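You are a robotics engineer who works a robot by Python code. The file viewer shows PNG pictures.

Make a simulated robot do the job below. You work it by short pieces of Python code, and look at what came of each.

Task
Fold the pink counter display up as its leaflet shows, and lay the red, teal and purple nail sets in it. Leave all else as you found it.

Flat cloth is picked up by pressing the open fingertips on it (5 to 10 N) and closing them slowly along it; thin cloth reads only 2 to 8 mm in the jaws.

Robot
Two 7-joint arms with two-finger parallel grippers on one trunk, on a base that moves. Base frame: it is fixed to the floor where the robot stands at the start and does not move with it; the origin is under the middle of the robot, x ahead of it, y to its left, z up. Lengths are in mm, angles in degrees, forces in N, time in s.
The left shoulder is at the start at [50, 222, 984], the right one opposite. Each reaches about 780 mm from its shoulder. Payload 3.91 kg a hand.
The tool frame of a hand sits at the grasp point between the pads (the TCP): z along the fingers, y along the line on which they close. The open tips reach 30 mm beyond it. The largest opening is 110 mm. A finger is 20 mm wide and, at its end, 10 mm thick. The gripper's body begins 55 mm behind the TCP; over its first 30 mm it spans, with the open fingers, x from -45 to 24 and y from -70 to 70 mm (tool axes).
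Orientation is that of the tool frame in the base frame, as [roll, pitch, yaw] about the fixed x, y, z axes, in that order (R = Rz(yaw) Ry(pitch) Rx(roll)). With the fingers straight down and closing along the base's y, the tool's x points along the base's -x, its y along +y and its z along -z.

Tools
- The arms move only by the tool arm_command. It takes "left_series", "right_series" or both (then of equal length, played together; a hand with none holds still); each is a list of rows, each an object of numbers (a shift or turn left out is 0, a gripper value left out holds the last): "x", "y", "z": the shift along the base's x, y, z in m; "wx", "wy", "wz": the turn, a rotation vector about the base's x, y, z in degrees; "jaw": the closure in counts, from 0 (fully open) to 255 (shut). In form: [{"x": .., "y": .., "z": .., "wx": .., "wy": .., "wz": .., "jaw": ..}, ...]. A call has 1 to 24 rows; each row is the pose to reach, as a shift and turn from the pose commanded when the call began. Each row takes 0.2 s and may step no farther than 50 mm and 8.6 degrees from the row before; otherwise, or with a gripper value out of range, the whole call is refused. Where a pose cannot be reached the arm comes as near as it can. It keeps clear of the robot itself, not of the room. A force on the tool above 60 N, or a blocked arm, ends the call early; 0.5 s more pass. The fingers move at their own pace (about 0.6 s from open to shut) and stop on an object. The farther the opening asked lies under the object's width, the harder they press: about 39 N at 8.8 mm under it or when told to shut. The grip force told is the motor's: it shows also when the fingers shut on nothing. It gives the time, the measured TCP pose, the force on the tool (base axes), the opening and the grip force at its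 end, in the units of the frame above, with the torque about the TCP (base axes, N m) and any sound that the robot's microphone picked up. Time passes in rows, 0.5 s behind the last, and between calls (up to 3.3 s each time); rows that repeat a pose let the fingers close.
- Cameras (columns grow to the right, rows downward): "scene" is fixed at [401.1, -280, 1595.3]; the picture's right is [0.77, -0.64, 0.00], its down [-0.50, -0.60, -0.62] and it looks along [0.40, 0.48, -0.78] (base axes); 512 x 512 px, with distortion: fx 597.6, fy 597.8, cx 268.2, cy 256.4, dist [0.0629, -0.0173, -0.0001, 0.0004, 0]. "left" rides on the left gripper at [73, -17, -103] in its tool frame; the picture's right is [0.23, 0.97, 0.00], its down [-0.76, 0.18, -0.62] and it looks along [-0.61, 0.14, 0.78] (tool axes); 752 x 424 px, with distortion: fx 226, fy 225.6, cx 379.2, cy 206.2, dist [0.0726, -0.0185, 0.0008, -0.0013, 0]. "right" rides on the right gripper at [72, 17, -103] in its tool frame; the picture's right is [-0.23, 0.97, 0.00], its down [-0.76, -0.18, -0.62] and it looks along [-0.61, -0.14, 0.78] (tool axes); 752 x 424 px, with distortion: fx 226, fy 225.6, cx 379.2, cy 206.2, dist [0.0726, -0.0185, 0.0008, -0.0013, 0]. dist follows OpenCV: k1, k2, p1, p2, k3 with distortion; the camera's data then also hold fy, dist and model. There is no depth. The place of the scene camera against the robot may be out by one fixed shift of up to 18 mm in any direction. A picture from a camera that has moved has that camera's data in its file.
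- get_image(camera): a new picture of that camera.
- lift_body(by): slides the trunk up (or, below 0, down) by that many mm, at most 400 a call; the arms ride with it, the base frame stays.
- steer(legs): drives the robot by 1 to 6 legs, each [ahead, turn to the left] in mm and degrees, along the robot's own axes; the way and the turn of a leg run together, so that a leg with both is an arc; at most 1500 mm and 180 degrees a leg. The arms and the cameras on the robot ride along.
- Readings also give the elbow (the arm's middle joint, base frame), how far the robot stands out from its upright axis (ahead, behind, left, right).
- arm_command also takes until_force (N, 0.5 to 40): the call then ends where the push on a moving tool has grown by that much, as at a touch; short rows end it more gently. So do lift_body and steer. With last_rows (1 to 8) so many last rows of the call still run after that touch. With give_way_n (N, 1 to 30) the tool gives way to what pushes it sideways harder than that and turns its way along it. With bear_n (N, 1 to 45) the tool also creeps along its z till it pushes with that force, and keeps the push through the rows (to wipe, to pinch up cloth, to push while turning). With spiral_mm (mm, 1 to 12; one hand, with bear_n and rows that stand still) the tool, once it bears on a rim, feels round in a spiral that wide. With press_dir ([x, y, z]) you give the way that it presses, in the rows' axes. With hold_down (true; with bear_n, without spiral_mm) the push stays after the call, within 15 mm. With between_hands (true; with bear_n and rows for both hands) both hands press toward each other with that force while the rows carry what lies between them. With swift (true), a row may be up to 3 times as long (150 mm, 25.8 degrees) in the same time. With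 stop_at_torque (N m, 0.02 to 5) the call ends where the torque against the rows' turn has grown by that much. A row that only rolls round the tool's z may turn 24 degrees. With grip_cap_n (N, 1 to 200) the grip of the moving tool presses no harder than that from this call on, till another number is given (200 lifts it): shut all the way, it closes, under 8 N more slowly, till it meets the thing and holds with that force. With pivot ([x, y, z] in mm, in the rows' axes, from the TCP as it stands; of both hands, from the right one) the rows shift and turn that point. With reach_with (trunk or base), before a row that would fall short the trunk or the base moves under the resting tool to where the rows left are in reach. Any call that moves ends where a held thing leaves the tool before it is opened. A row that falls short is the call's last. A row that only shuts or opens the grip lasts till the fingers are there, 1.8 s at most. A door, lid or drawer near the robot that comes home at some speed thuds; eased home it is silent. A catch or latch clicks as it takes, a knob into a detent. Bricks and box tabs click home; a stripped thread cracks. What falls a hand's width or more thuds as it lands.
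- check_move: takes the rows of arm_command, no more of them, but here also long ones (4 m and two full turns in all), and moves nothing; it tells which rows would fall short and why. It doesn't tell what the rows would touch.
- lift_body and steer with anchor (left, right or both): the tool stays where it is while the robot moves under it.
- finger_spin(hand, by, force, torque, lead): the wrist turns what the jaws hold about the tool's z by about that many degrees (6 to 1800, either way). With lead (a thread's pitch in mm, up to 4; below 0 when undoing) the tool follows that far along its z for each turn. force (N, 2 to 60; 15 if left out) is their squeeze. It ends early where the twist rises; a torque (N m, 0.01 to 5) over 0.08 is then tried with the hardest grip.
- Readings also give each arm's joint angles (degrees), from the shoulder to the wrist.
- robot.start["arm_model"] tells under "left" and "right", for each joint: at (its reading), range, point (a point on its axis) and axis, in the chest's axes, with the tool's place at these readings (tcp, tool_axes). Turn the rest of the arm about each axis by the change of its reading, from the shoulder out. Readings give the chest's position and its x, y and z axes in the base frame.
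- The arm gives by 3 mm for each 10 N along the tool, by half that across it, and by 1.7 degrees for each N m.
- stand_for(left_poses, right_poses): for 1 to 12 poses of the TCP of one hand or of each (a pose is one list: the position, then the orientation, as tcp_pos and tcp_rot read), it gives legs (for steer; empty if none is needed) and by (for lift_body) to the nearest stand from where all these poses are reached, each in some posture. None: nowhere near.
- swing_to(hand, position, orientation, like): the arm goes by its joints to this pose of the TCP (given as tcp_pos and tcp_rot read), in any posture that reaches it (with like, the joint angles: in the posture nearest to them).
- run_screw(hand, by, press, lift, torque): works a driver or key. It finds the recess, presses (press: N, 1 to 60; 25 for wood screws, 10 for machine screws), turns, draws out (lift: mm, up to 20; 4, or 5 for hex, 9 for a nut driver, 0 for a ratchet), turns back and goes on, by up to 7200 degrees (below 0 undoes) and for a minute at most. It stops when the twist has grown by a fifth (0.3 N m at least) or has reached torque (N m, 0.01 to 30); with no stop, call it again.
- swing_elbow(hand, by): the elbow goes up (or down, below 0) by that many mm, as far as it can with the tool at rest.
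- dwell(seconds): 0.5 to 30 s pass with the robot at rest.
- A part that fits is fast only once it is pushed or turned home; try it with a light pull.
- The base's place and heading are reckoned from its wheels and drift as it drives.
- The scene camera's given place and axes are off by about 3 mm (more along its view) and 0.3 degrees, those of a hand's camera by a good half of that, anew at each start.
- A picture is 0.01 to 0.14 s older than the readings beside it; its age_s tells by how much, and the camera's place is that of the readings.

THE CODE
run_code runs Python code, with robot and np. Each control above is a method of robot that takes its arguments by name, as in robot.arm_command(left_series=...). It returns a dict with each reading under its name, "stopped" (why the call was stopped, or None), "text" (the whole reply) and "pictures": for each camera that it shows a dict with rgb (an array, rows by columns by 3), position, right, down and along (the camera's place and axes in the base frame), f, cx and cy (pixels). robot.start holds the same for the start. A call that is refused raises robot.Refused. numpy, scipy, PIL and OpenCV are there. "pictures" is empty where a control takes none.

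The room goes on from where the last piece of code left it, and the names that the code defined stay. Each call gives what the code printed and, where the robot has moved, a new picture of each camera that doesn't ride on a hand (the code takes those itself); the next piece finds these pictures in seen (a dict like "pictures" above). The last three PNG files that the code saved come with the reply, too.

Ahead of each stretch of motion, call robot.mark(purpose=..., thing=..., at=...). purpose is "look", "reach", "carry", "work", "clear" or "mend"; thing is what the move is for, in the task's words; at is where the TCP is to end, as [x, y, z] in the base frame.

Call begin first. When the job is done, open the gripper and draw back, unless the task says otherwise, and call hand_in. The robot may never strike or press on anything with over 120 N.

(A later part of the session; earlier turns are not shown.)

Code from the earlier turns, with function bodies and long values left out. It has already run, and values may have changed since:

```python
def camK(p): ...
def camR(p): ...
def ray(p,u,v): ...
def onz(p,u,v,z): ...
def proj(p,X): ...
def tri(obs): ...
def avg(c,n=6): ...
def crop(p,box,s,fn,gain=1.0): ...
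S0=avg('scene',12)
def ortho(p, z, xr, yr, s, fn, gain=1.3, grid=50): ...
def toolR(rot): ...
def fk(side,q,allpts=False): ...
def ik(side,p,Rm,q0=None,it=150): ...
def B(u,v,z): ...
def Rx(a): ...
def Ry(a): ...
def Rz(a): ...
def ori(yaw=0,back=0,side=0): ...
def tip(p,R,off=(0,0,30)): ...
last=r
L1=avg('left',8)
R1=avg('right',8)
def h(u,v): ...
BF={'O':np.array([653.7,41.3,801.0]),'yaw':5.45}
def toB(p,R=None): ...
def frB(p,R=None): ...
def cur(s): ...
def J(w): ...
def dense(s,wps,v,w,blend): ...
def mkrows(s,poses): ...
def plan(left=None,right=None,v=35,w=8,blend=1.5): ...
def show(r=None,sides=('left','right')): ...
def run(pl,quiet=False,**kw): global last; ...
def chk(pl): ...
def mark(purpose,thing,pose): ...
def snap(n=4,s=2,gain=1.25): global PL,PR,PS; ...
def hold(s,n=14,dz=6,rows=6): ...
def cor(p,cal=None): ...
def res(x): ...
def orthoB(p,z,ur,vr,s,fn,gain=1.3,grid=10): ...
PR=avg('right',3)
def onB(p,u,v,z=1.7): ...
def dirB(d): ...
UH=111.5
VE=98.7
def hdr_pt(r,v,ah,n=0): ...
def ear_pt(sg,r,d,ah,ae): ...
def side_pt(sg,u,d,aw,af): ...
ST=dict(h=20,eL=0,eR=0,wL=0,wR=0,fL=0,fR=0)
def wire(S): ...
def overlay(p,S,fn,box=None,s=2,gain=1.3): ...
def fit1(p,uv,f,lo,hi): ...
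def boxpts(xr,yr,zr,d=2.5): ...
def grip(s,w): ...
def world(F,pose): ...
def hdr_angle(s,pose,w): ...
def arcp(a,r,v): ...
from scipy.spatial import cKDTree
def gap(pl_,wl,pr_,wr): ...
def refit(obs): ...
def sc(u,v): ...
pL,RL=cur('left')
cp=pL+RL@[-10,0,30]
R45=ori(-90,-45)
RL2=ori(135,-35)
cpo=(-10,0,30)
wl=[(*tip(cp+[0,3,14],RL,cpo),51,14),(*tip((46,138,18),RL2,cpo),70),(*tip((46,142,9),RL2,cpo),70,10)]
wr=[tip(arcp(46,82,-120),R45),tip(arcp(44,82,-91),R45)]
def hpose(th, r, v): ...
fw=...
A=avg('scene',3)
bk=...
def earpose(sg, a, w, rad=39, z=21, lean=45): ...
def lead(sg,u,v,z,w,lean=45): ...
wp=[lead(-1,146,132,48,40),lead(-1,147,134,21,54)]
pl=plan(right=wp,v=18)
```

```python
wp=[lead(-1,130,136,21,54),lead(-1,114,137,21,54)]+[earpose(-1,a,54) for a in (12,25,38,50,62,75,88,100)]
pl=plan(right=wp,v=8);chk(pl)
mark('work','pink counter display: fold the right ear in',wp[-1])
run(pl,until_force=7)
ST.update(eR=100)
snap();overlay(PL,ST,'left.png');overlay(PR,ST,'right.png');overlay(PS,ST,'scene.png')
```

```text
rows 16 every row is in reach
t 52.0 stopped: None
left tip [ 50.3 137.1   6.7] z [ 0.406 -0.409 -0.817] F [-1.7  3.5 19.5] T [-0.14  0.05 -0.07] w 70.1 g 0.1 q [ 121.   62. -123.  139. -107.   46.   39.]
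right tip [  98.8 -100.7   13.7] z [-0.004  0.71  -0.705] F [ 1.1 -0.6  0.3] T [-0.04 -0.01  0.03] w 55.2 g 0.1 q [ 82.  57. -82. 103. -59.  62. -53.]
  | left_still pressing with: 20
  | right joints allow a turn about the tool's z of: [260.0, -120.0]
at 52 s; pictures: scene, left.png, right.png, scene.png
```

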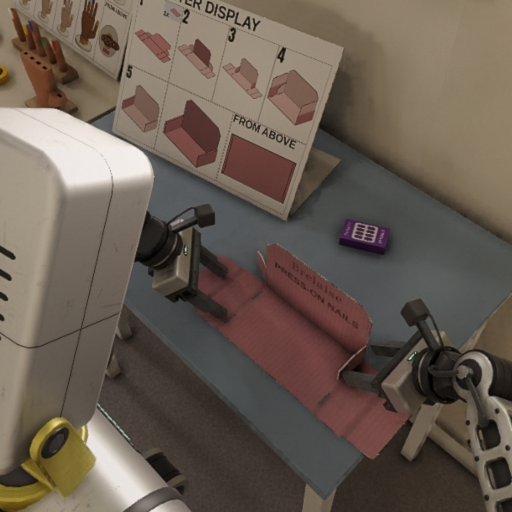

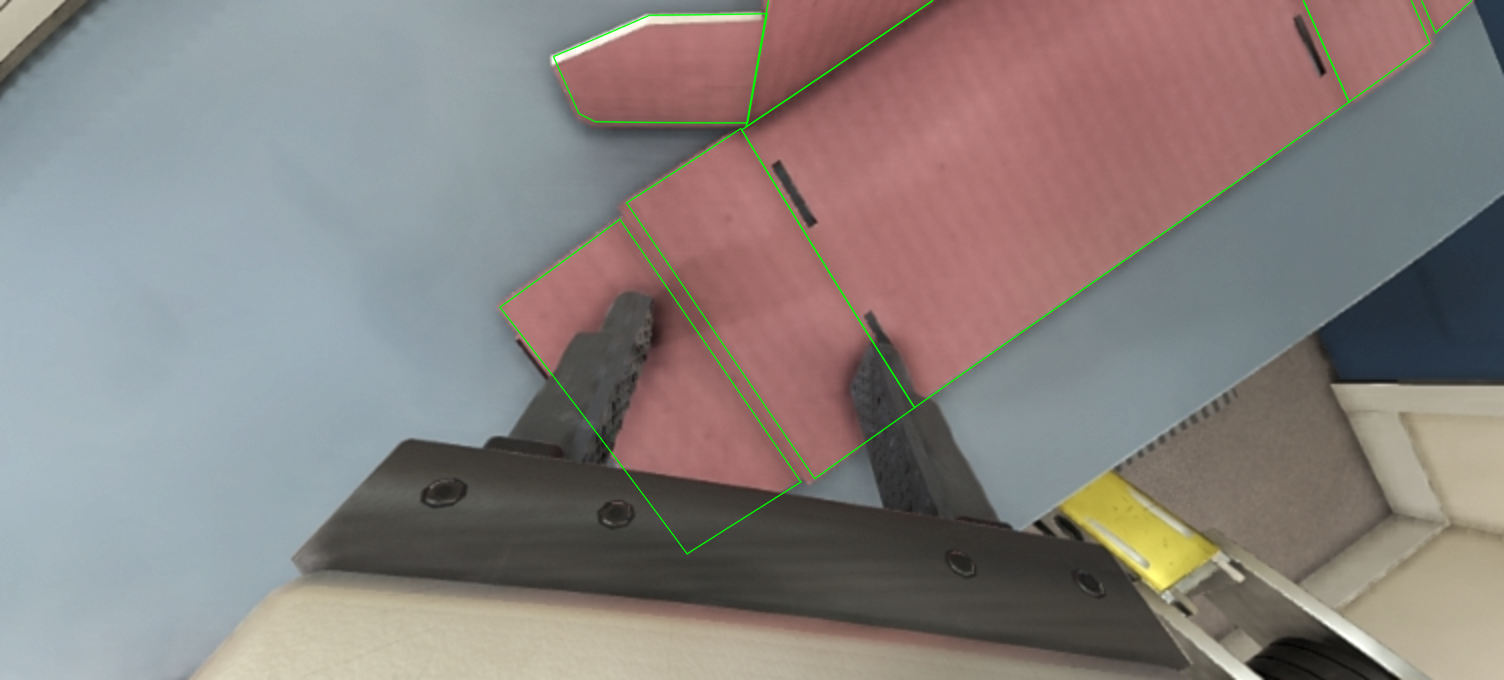

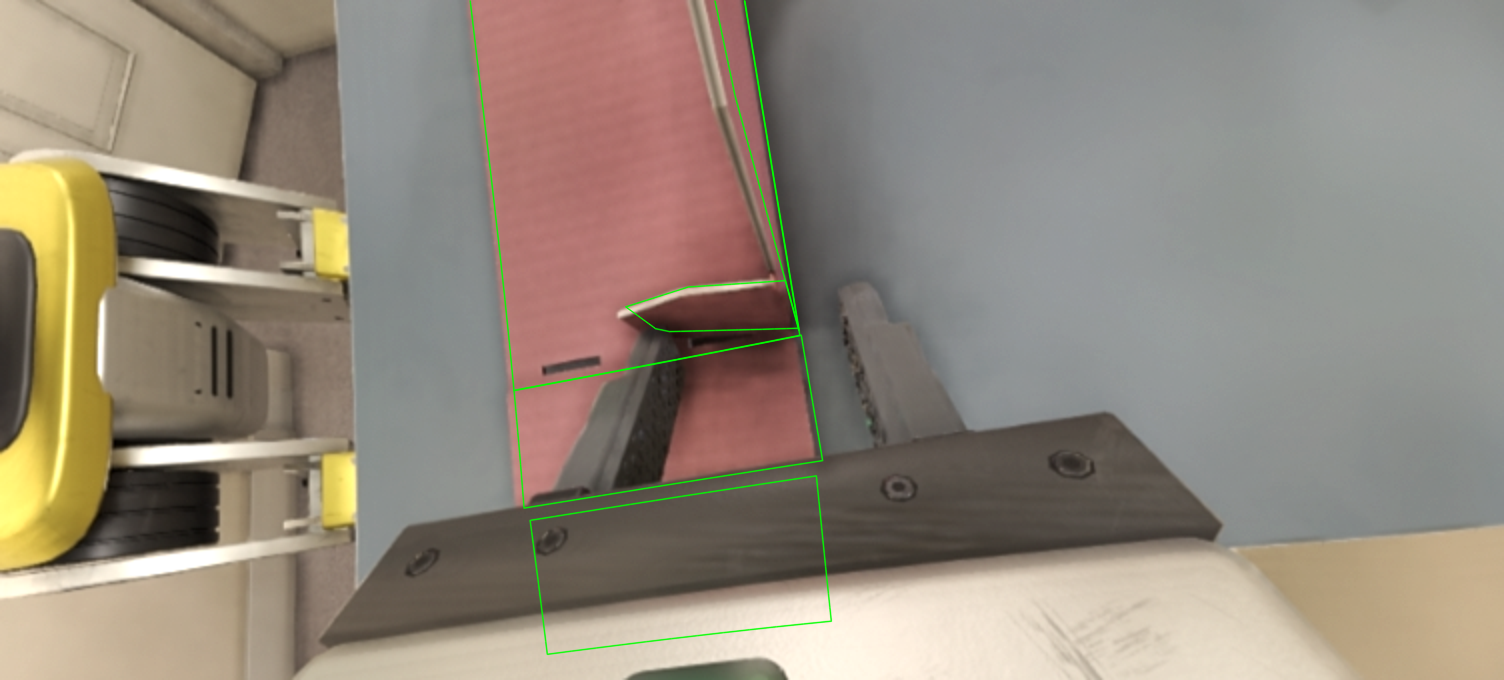

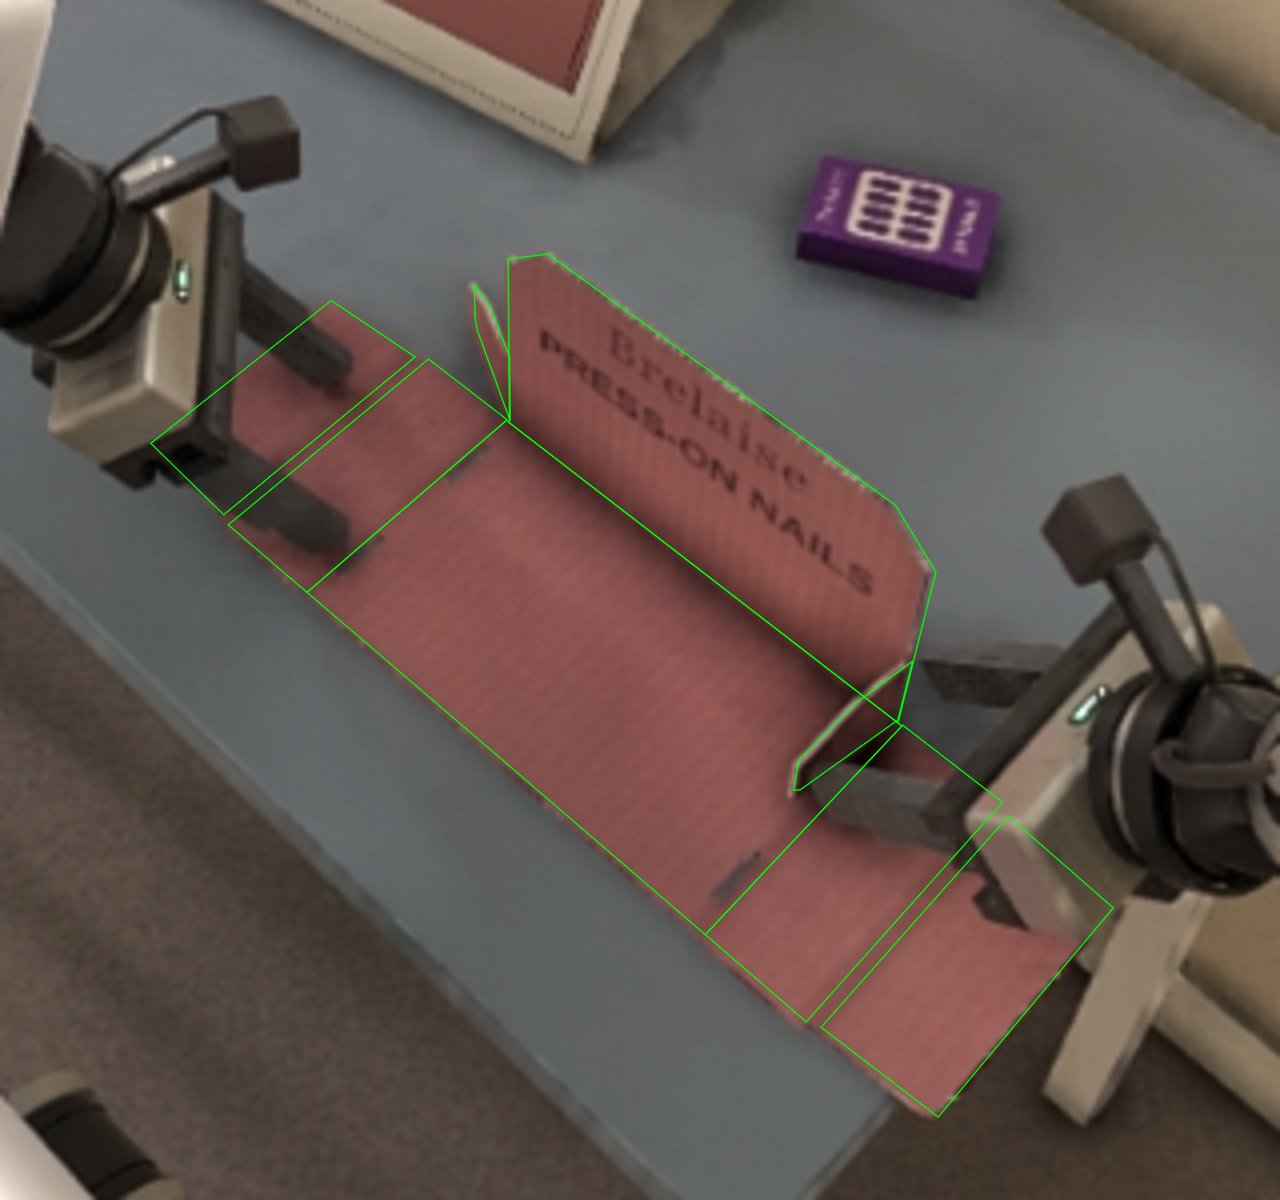

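```python
UH=110.8
wp=[earpose(-1,a,w_) for a,w_ in ((112,52),(124,47),(136,40),(146,33),(155,25),(162,18),(167,12.3))]
for w_ in wp: c=w_[0]+w_[1]@[10,0,30];print(c.round(1),c[0]-w_[2]/2,c[0]+w_[2]/2,hdr_angle('right',w_,w_[2]).keys())
pl={'right':wp+[wp[-1]]};chk(pl)
mark('work','pink counter display: crease the right ear',wp[-1])
run(pl)
ST.update(eR=167)
snap(2);overlay(PR,ST,'right.png');overlay(PS,ST,'scene.png')
```

```text
[100.3 -84.8  21. ] 74.34014439716256 126.34014439716256 dict_keys(['f+', 'f-'])
[101.5 -77.6  21. ] 78.02018034757675 125.02018034757675 dict_keys(['f+', 'f-'])
[103.1 -71.2  21. ] 83.13285171182818 123.13285171182818 dict_keys(['f+', 'f-'])
[104.8 -66.8  21. ] 88.32824670659683 121.32824670659683 dict_keys(['f+', 'f-'])
[106.1 -63.7  21. ] 93.5928415624834 118.5928415624834 dict_keys(['f+', 'f-'])
[107.  -61.9  21. ] 97.98749200634093 115.98749200634093 dict_keys(['f+', 'f-'])
[107.4 -60.9  21. ] 101.24741282876106 113.54741282876107 dict_keys(['f+', 'f-'])
rows 8 every row is in reach
t 53.7 stopped: None
left tip [ 50.4 137.1   6.7] z [ 0.406 -0.409 -0.817] F [-2.1  2.8 19.4] T [-0.14  0.07 -0.06] w 70.1 g 0.0 q [ 121.   62. -123.  139. -107.   46.   39.]
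right tip [107.3 -67.   13.9] z [ 0.005  0.708 -0.706] F [0.6 0.1 0.3] T [-0.01  0.02  0.  ] w 12.1 g 0.8 q [ 82.  51. -83. 103. -62.  59. -49.]
  | left_still pressing with: 20
  | right joints allow a turn about the tool's z of: [260.0, -130.0]
at 54 s; pictures: scene, left.png, right.png, scene.png
```

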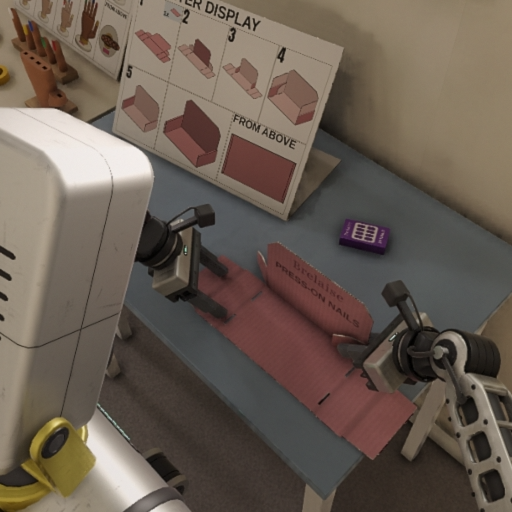

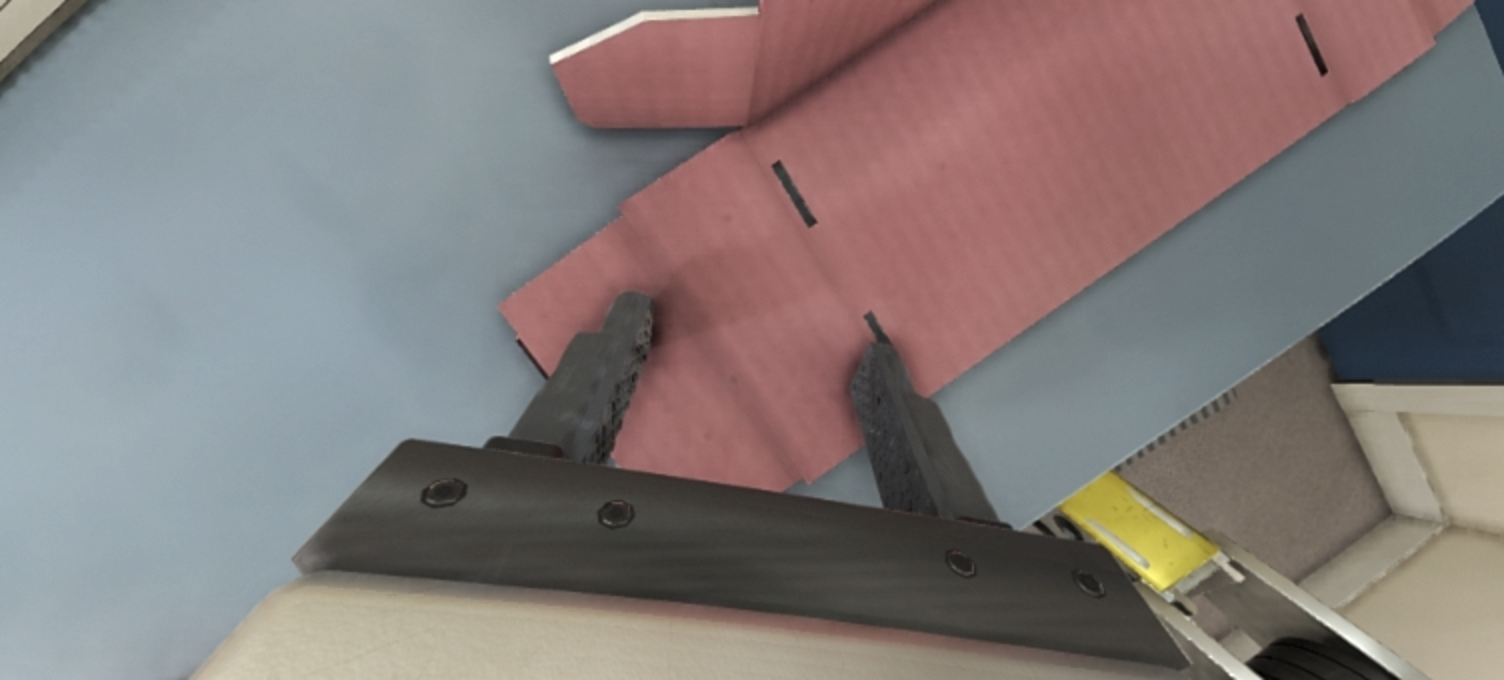

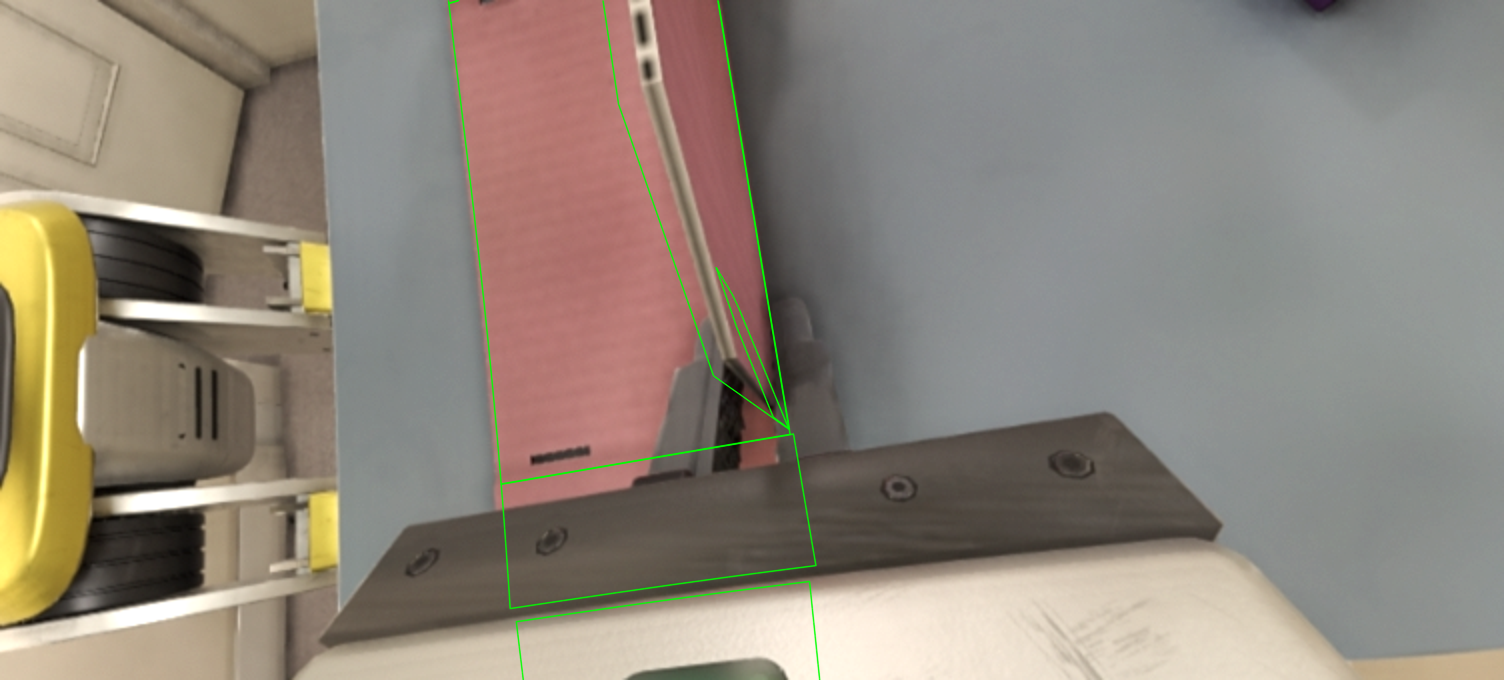

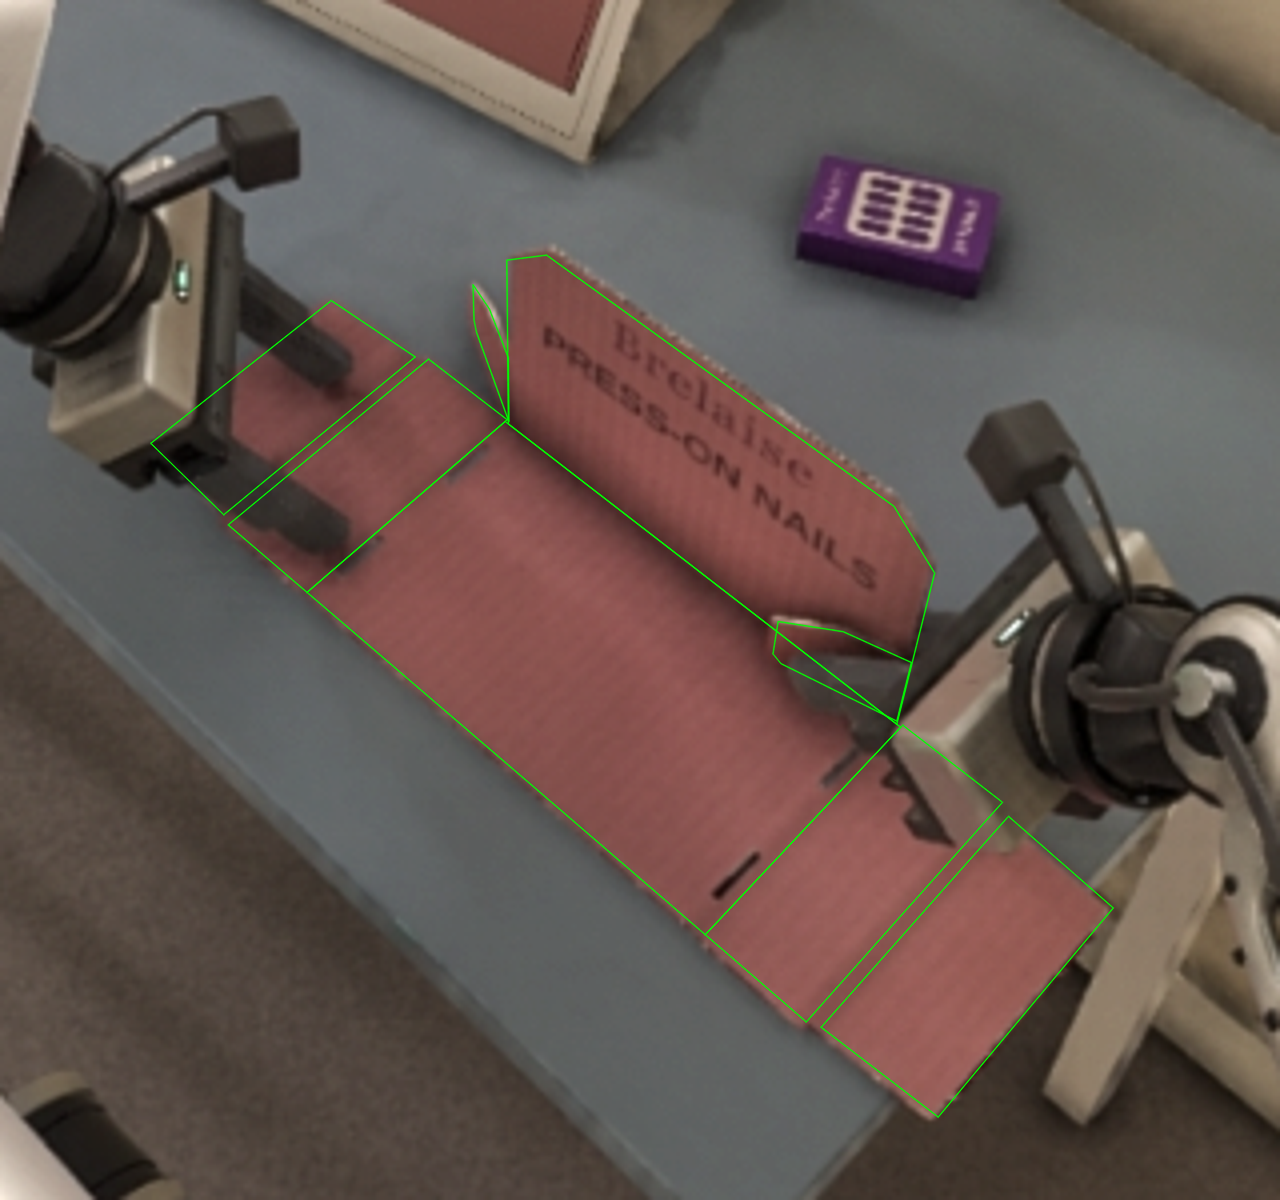

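```python
wp=[earpose(-1,a,w_) for a,w_ in ((158,22),(144,34),(128,45),(110,52),(92,54),(76,54),(66,54))]
mark('clear','pink counter display: right ear',wp[-1])
run({'right':wp})
ST.update(eR=90)
snap();overlay(PR,ST,'right.png');overlay(PS,ST,'scene.png')
```

```text
t 56.1 stopped: None
left tip [ 50.4 137.1   6.7] z [ 0.406 -0.409 -0.817] F [-1.5  2.8 18.7] T [-0.18  0.08 -0.06] w 70.1 g 0.0 q [ 121.   62. -123.  139. -107.   46.   39.]
right tip [ 111.3 -123.2   14.3] z [ 0.001  0.706 -0.708] F [0.8 0.8 0.3] T [0.01 0.02 0.02] w 55.2 g 0.1 q [ 82.  58. -82.  99. -57.  64. -58.]
  | left_still pressing with: 20
  | right joints allow a turn about the tool's z of: [260.0, -120.0]
at 56 s; pictures: scene, left.png, right.png, scene.png
```

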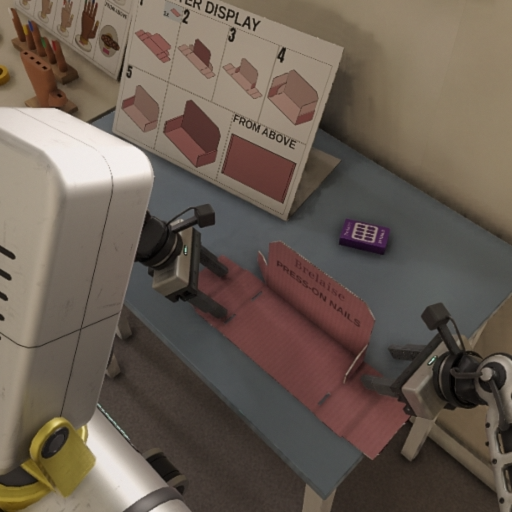

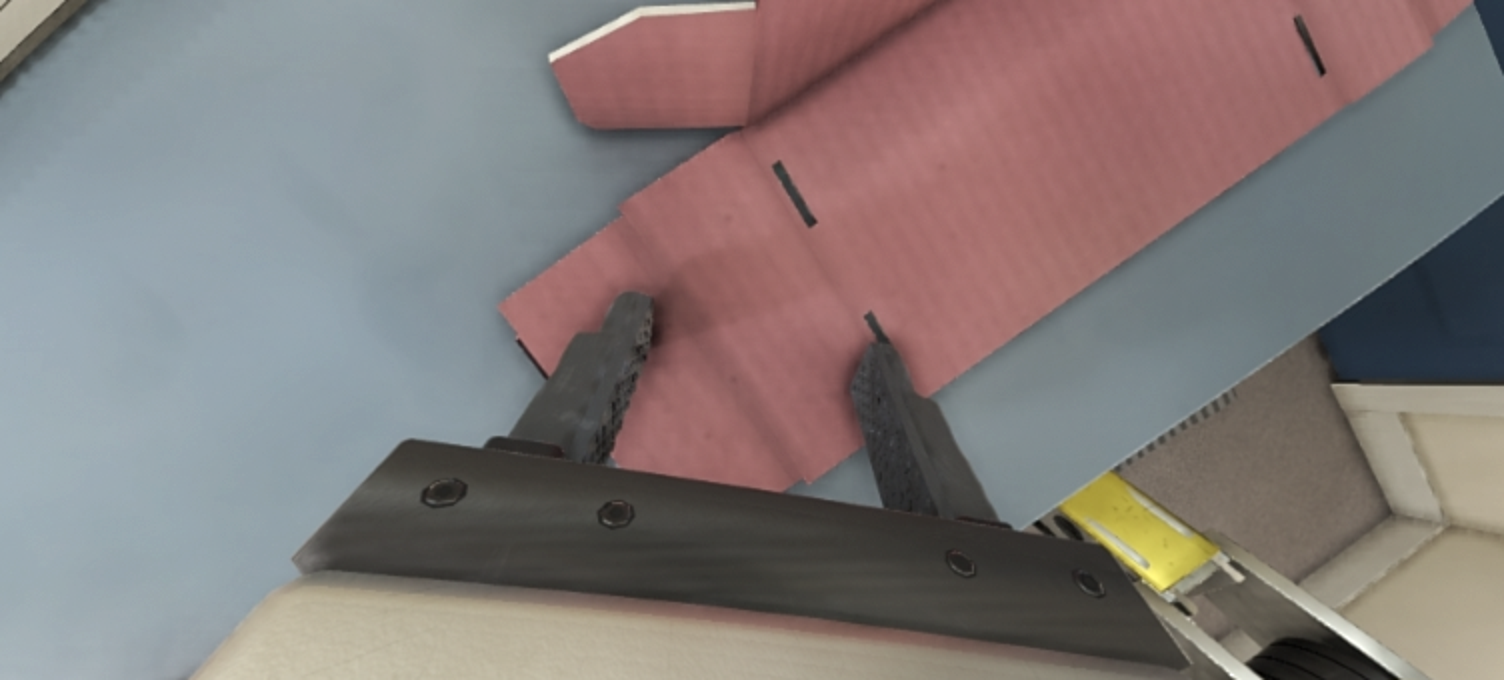

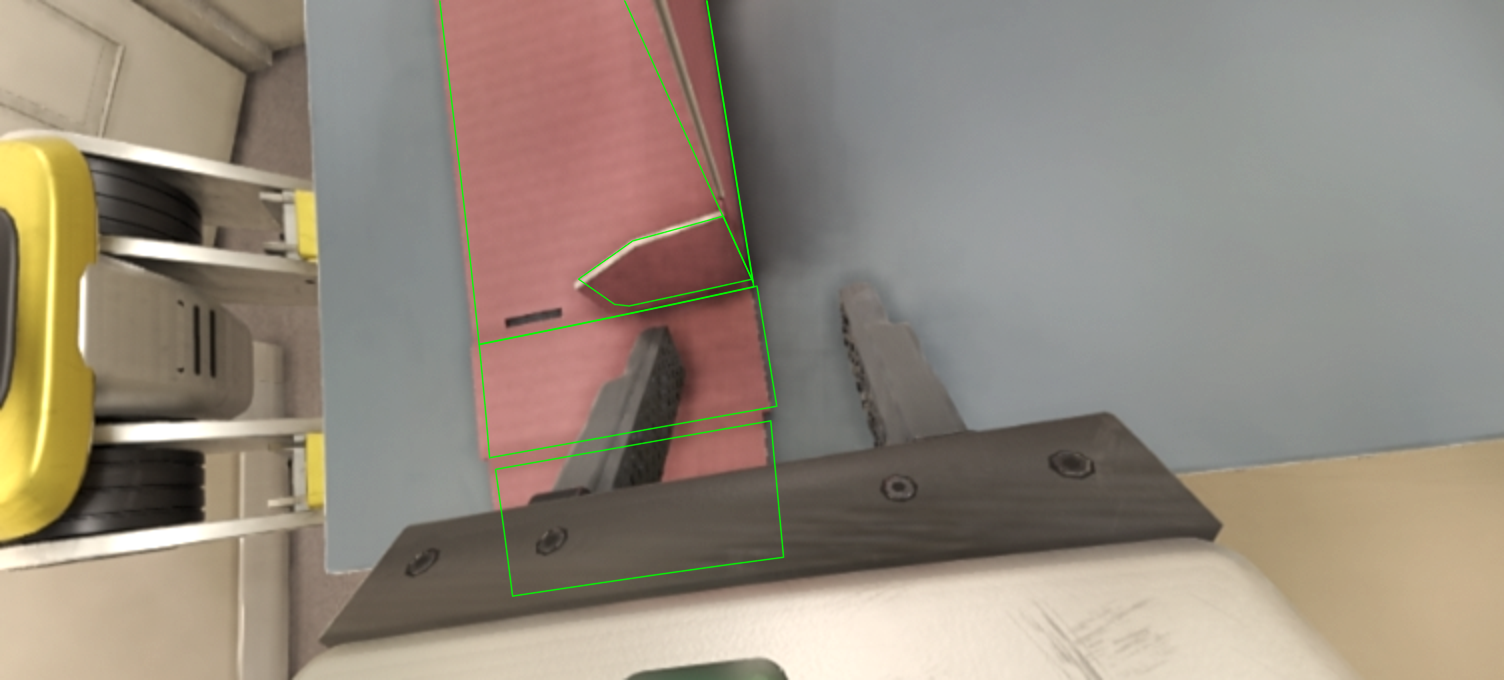

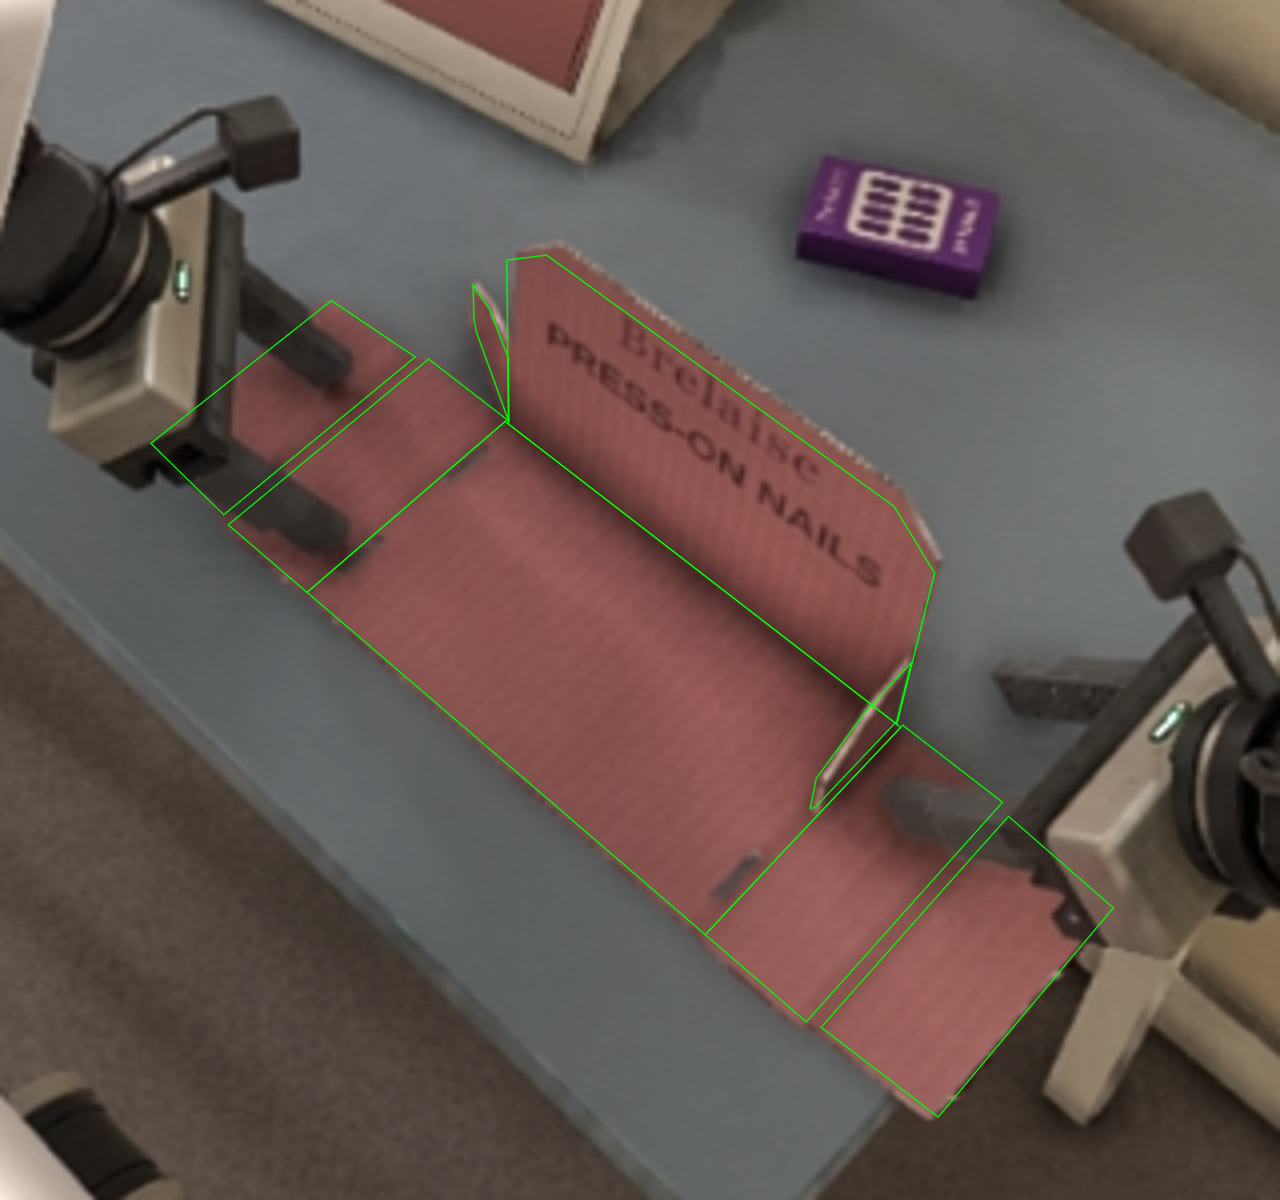

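```python
def triB(obs): 
    X,e=tri([(cor(p),*uv) for p,uv in obs]);return frB(X).round(1),e
def s3(u,v): return (u/3-1/3,v/3-1/3)
def sa(u,v): return (105+u/6-0.42,v/6-0.42)
c1=onB(S0,*s3(860,662),0);c2=onB(S0,*s3(338,397),0);print(c1,c2,onB(L1,*h(721,415),0),onB(L1,*h(1160,432),0))
q1=triB([(S0,sa(1146,984)),(R1,h(1283,489))]);q2=triB([(S0,sa(1070,1220)),(R1,h(1215,385)),(L1,h(734,442))]);q3=triB([(S0,sa(698,1037)),(R1,h(1473,317)),(L1,h(886,446))]);print(q1,q2,q3)
nl=np.cross(q1[0]-q2[0],c2-c1);nl/=np.linalg.norm(nl);nl*=-np.sign(nl[0]);print(nl)
o,d=ray(cor(S0),*s3(1032,143));o=frB(o);d=Rz(BF['yaw']).T@d;top=o+d*((q2[0]-o)@nl)/(d@nl);print('top',top)
LEAF=np.array([toB(c1+(c2-c1)*a+(top-c1)*b) for a in np.linspace(0,1,80) for b in np.linspace(0,1,60)])
def leafgap(s,pose,w):
    X=np.vstack(list(world(grip(s,w),pose).values()));T=cKDTree(np.array([frB(x) for x in LEAF]));return T.query(X)[0].min().round(1)
for ps in [lead(1,147,134,21,54),lead(1,145,134,21,2),lead(1,145,134,21,2,30),lead(1,130,136,21,14,35),lead(1,114,137,21,30,40),earpose(1,25,45),earpose(1,50,54)]: print(leafgap('left',ps,ps[2]))
```

```text
[237.75683057 171.03029852   0.        ] [172.78332672 584.35252969   0.        ] [238.30560351 170.30167539   0.        ] [170.9987117  587.79558917   0.        ]
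(array([280.6, 190.5,  94.1]), [0.8, 0.8]) (array([243.6, 185.3,  29.7]), [0.1, 0.3, 0.2]) (array([228. , 328.5,  21.4]), [2.1, 2.0, 2.1])
[-0.85449893 -0.13432568  0.501785  ]
top [381.00772803 190.53937431 265.09671233]
1.6
22.0
35.1
38.3
40.7
47.9
57.2
at 56 s; pictures: none, as the robot has not moved
```

```python
RP=Ry(1)@ori(-90,-40)
pin=tip((112.0,-52,78),RP)
wr=[(*tip((112,-120,62),ori(-90,-43)),50),(*tip((112,-100,84),RP),36),(*pin,30,18)]
pL,RL=cur('left')
wl=[(pL+[0,0,22],RL,70,20),(*tip((100,150,72),ori(110,-35)),35),lead(1,147,135,66,14,35),(*lead(1,147,134,21,14,35),18)]
pl=plan(left=wl,right=wr,v=30);chk(pl)
wj=70
for a,b in zip(pl['left'],pl['right']):
    X=world(grip('left',a[2]),a);F=np.vstack([X['f+'],X['f-']]);E=np.array([ear_pt(1,r,d,87,-30) for r,d in ((45,0),(44,13),(43.5,26.5),(36,39),(29.5,51),(15,51))])
    print(leafgap('left',a,a[2]),gap(a,a[2],b,b[2]),cKDTree(F).query(E)[0].min().round(1),hdr_angle('left',a,a[2]),hdr_angle('right',b,b[2]))
```

```text
rows 11 every row is in reach
150.2 221.4 53.0 {} {}
150.9 221.8 50.9 {} {}
143.1 228.1 40.1 {} {}
137.5 232.6 38.0 {} {}
130.6 230.2 41.5 {} {'f+': (np.float64(69.1), np.float64(75.4)), 'f-': (np.float64(102.8), np.float64(109.2))}
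100.3 221.5 36.5 {} {'f+': (np.float64(69.8), np.float64(79.2)), 'f-': (np.float64(99.1), np.float64(108.5))}
66.6 211.2 28.4 {} {'f+': (np.float64(69.3), np.float64(80.2)), 'f-': (np.float64(98.0), np.float64(109.0))}
42.7 201.1 22.7 {} {'f+': (np.float64(69.4), np.float64(81.0)), 'f-': (np.float64(97.2), np.float64(108.9))}
34.0 193.0 11.1 {} {'f+': (np.float64(69.5), np.float64(81.6)), 'f-': (np.float64(96.5), np.float64(108.7))}
26.2 189.0 9.2 {} {'f+': (np.float64(69.6), np.float64(82.1)), 'f-': (np.float64(96.1), np.float64(108.6))}
23.9 189.2 9.2 {} {'f+': (np.float64(69.6), np.float64(82.1)), 'f-': (np.float64(96.0), np.float64(108.6))}
at 56 s; pictures: scene
```

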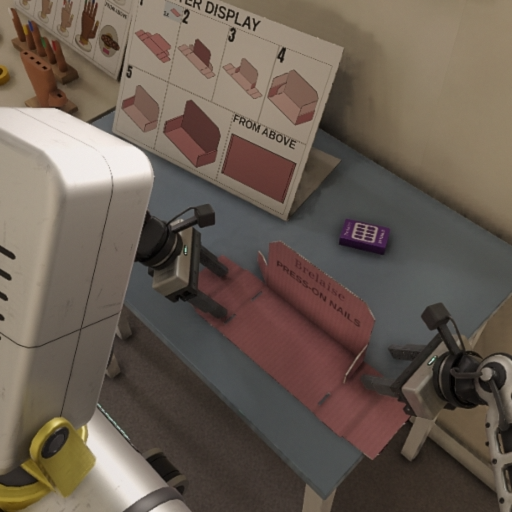

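```python
wl=[(pL+[0,0,26],RL,70,20),(*tip((100,150,76),ori(110,-35)),35),lead(1,147,135,70,14,35),(*lead(1,147,134,26,14,35),18)]
pl=plan(left=wl,right=wr,v=30)
mark('reach','pink counter display: back panel and left ear',wl[-1])
run(pl)
ST.update(h=87,eR=89)
snap();overlay(PL,ST,'left.png');overlay(PR,ST,'right.png');overlay(PS,ST,'scene.png')
```

```text
t 59.2 stopped: None
left tip [164.8 141.1  10.3] z [-0.006 -0.559 -0.829] F [ 1.   0.7 -0.3] T [-0.02 -0.03  0.01] w 14.2 g 0.0 q [ 104.   46. -108.   88.  -52.   62.  -58.]
right tip [113.2 -50.9  75.9] z [-0.015  0.643 -0.766] F [ 0.4 -0.1  0.5] T [0.01 0.02 0.01] w 29.2 g 0.0 q [ 92.  45. -81.  99. -62.  68. -39.]
  | left joints allow a turn about the tool's z of: [120.0, -250.0]
  | right joints allow a turn about the tool's z of: [250.0, -140.0]
at 59 s; pictures: scene, left.png, right.png, scene.png
```

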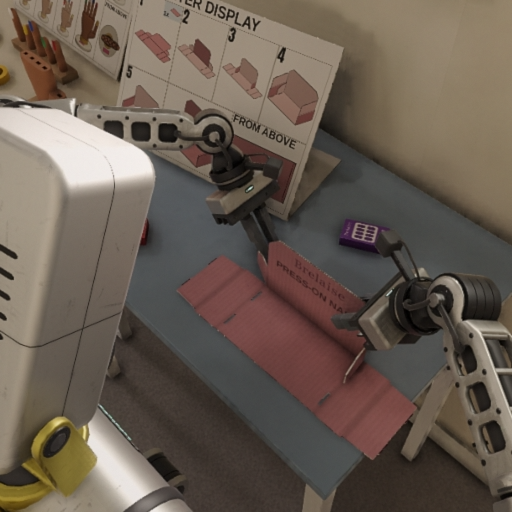

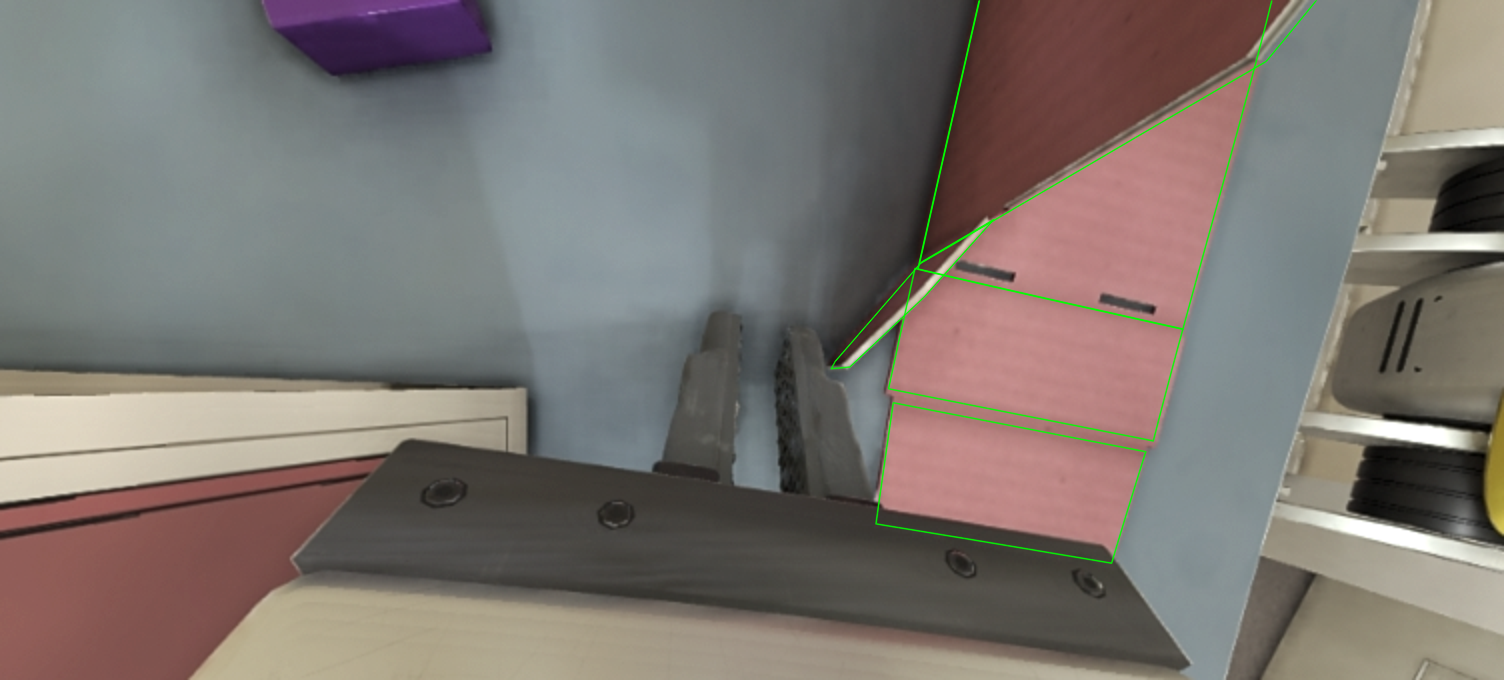

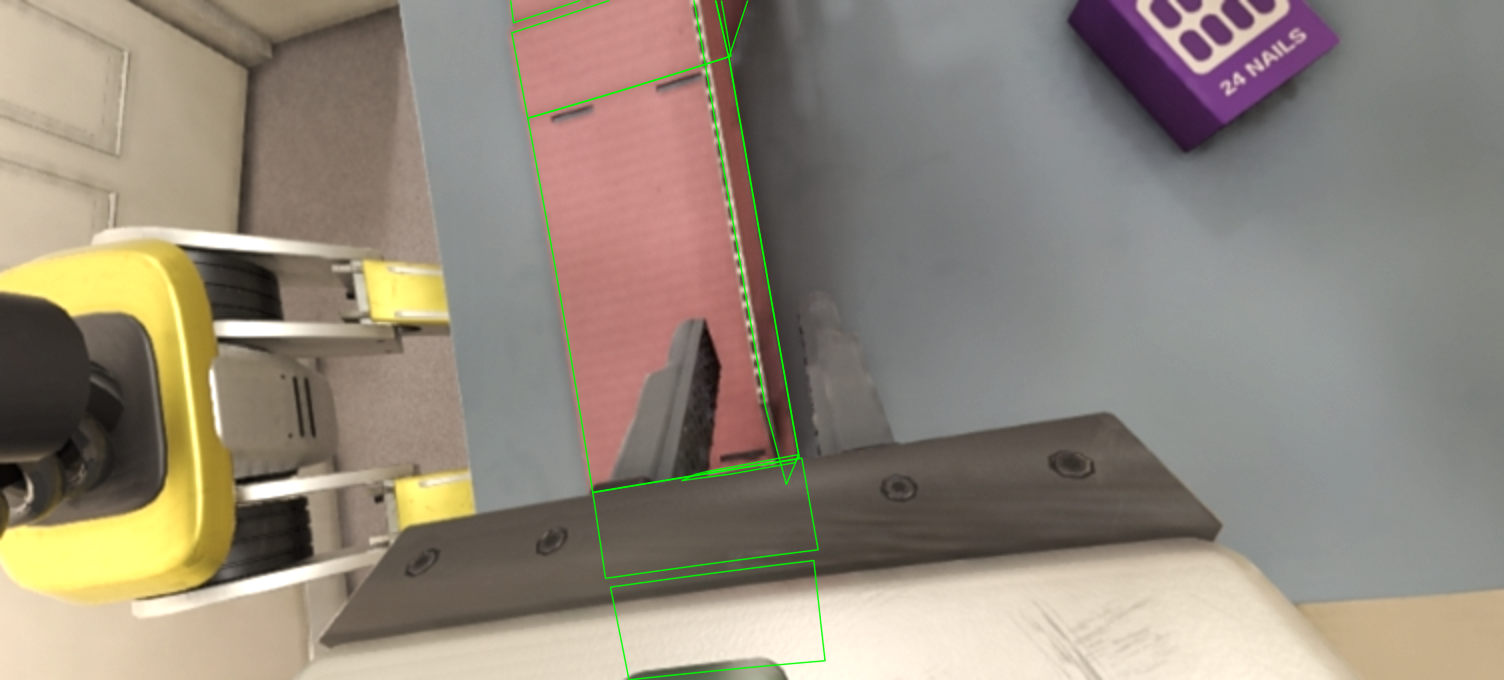

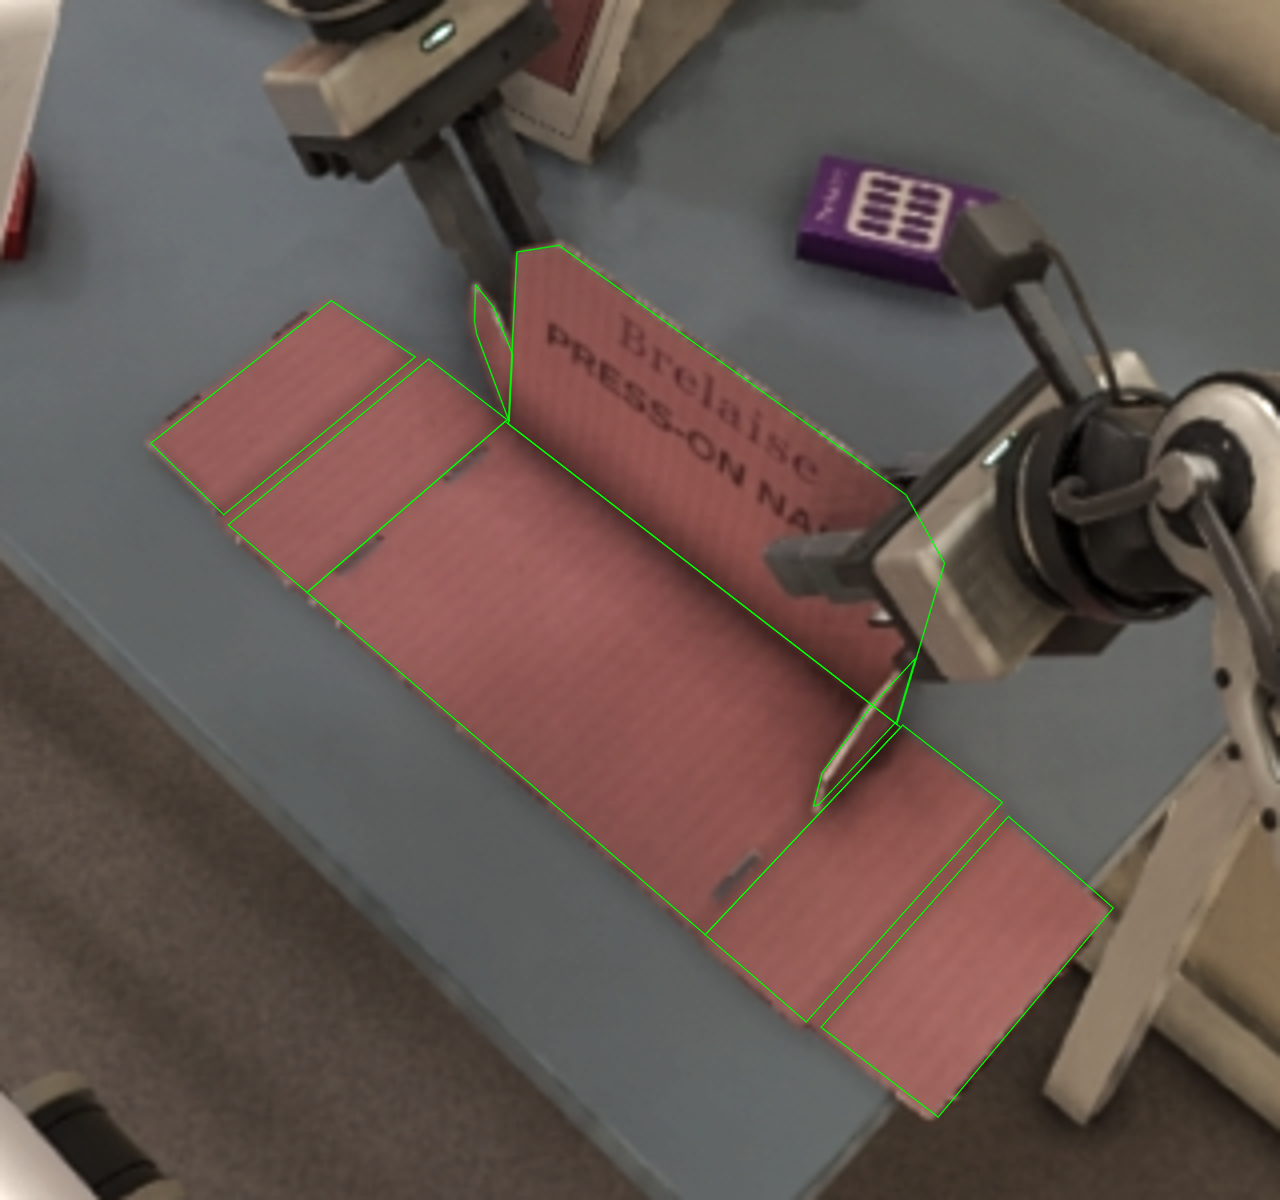

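```python
p,R=cur('right')
mark('work','pink counter display: hold the back panel',(p,R))
run({'right':[(p+[-0.5,0,0],R,14),(p+[-1,0,0],R,0),(p+[-1,0,0],R,0)]})
ST.update(h=89)
snap();overlay(PL,ST,'left.png');overlay(PR,ST,'right.png');overlay(PS,ST,'scene.png')
```

```text
t 60.4 stopped: None
left tip [164.8 141.2  10.3] z [-0.006 -0.559 -0.829] F [-0.4  0.5 -0.3] T [ 0.02 -0.01  0.  ] w 14.2 g 0.0 q [ 104.   46. -108.   88.  -52.   62.  -58.]
right tip [111.5 -51.   76.5] z [-0.015  0.643 -0.766] F [ 0.1 -0.   0.7] T [-0.02  0.    0.  ] w 1.2 g 39.8 q [ 92.  45. -81.  99. -62.  68. -39.]
  | right joints allow a turn about the tool's z of: [250.0, -140.0]
at 60 s; pictures: scene, left.png, right.png, scene.png
```

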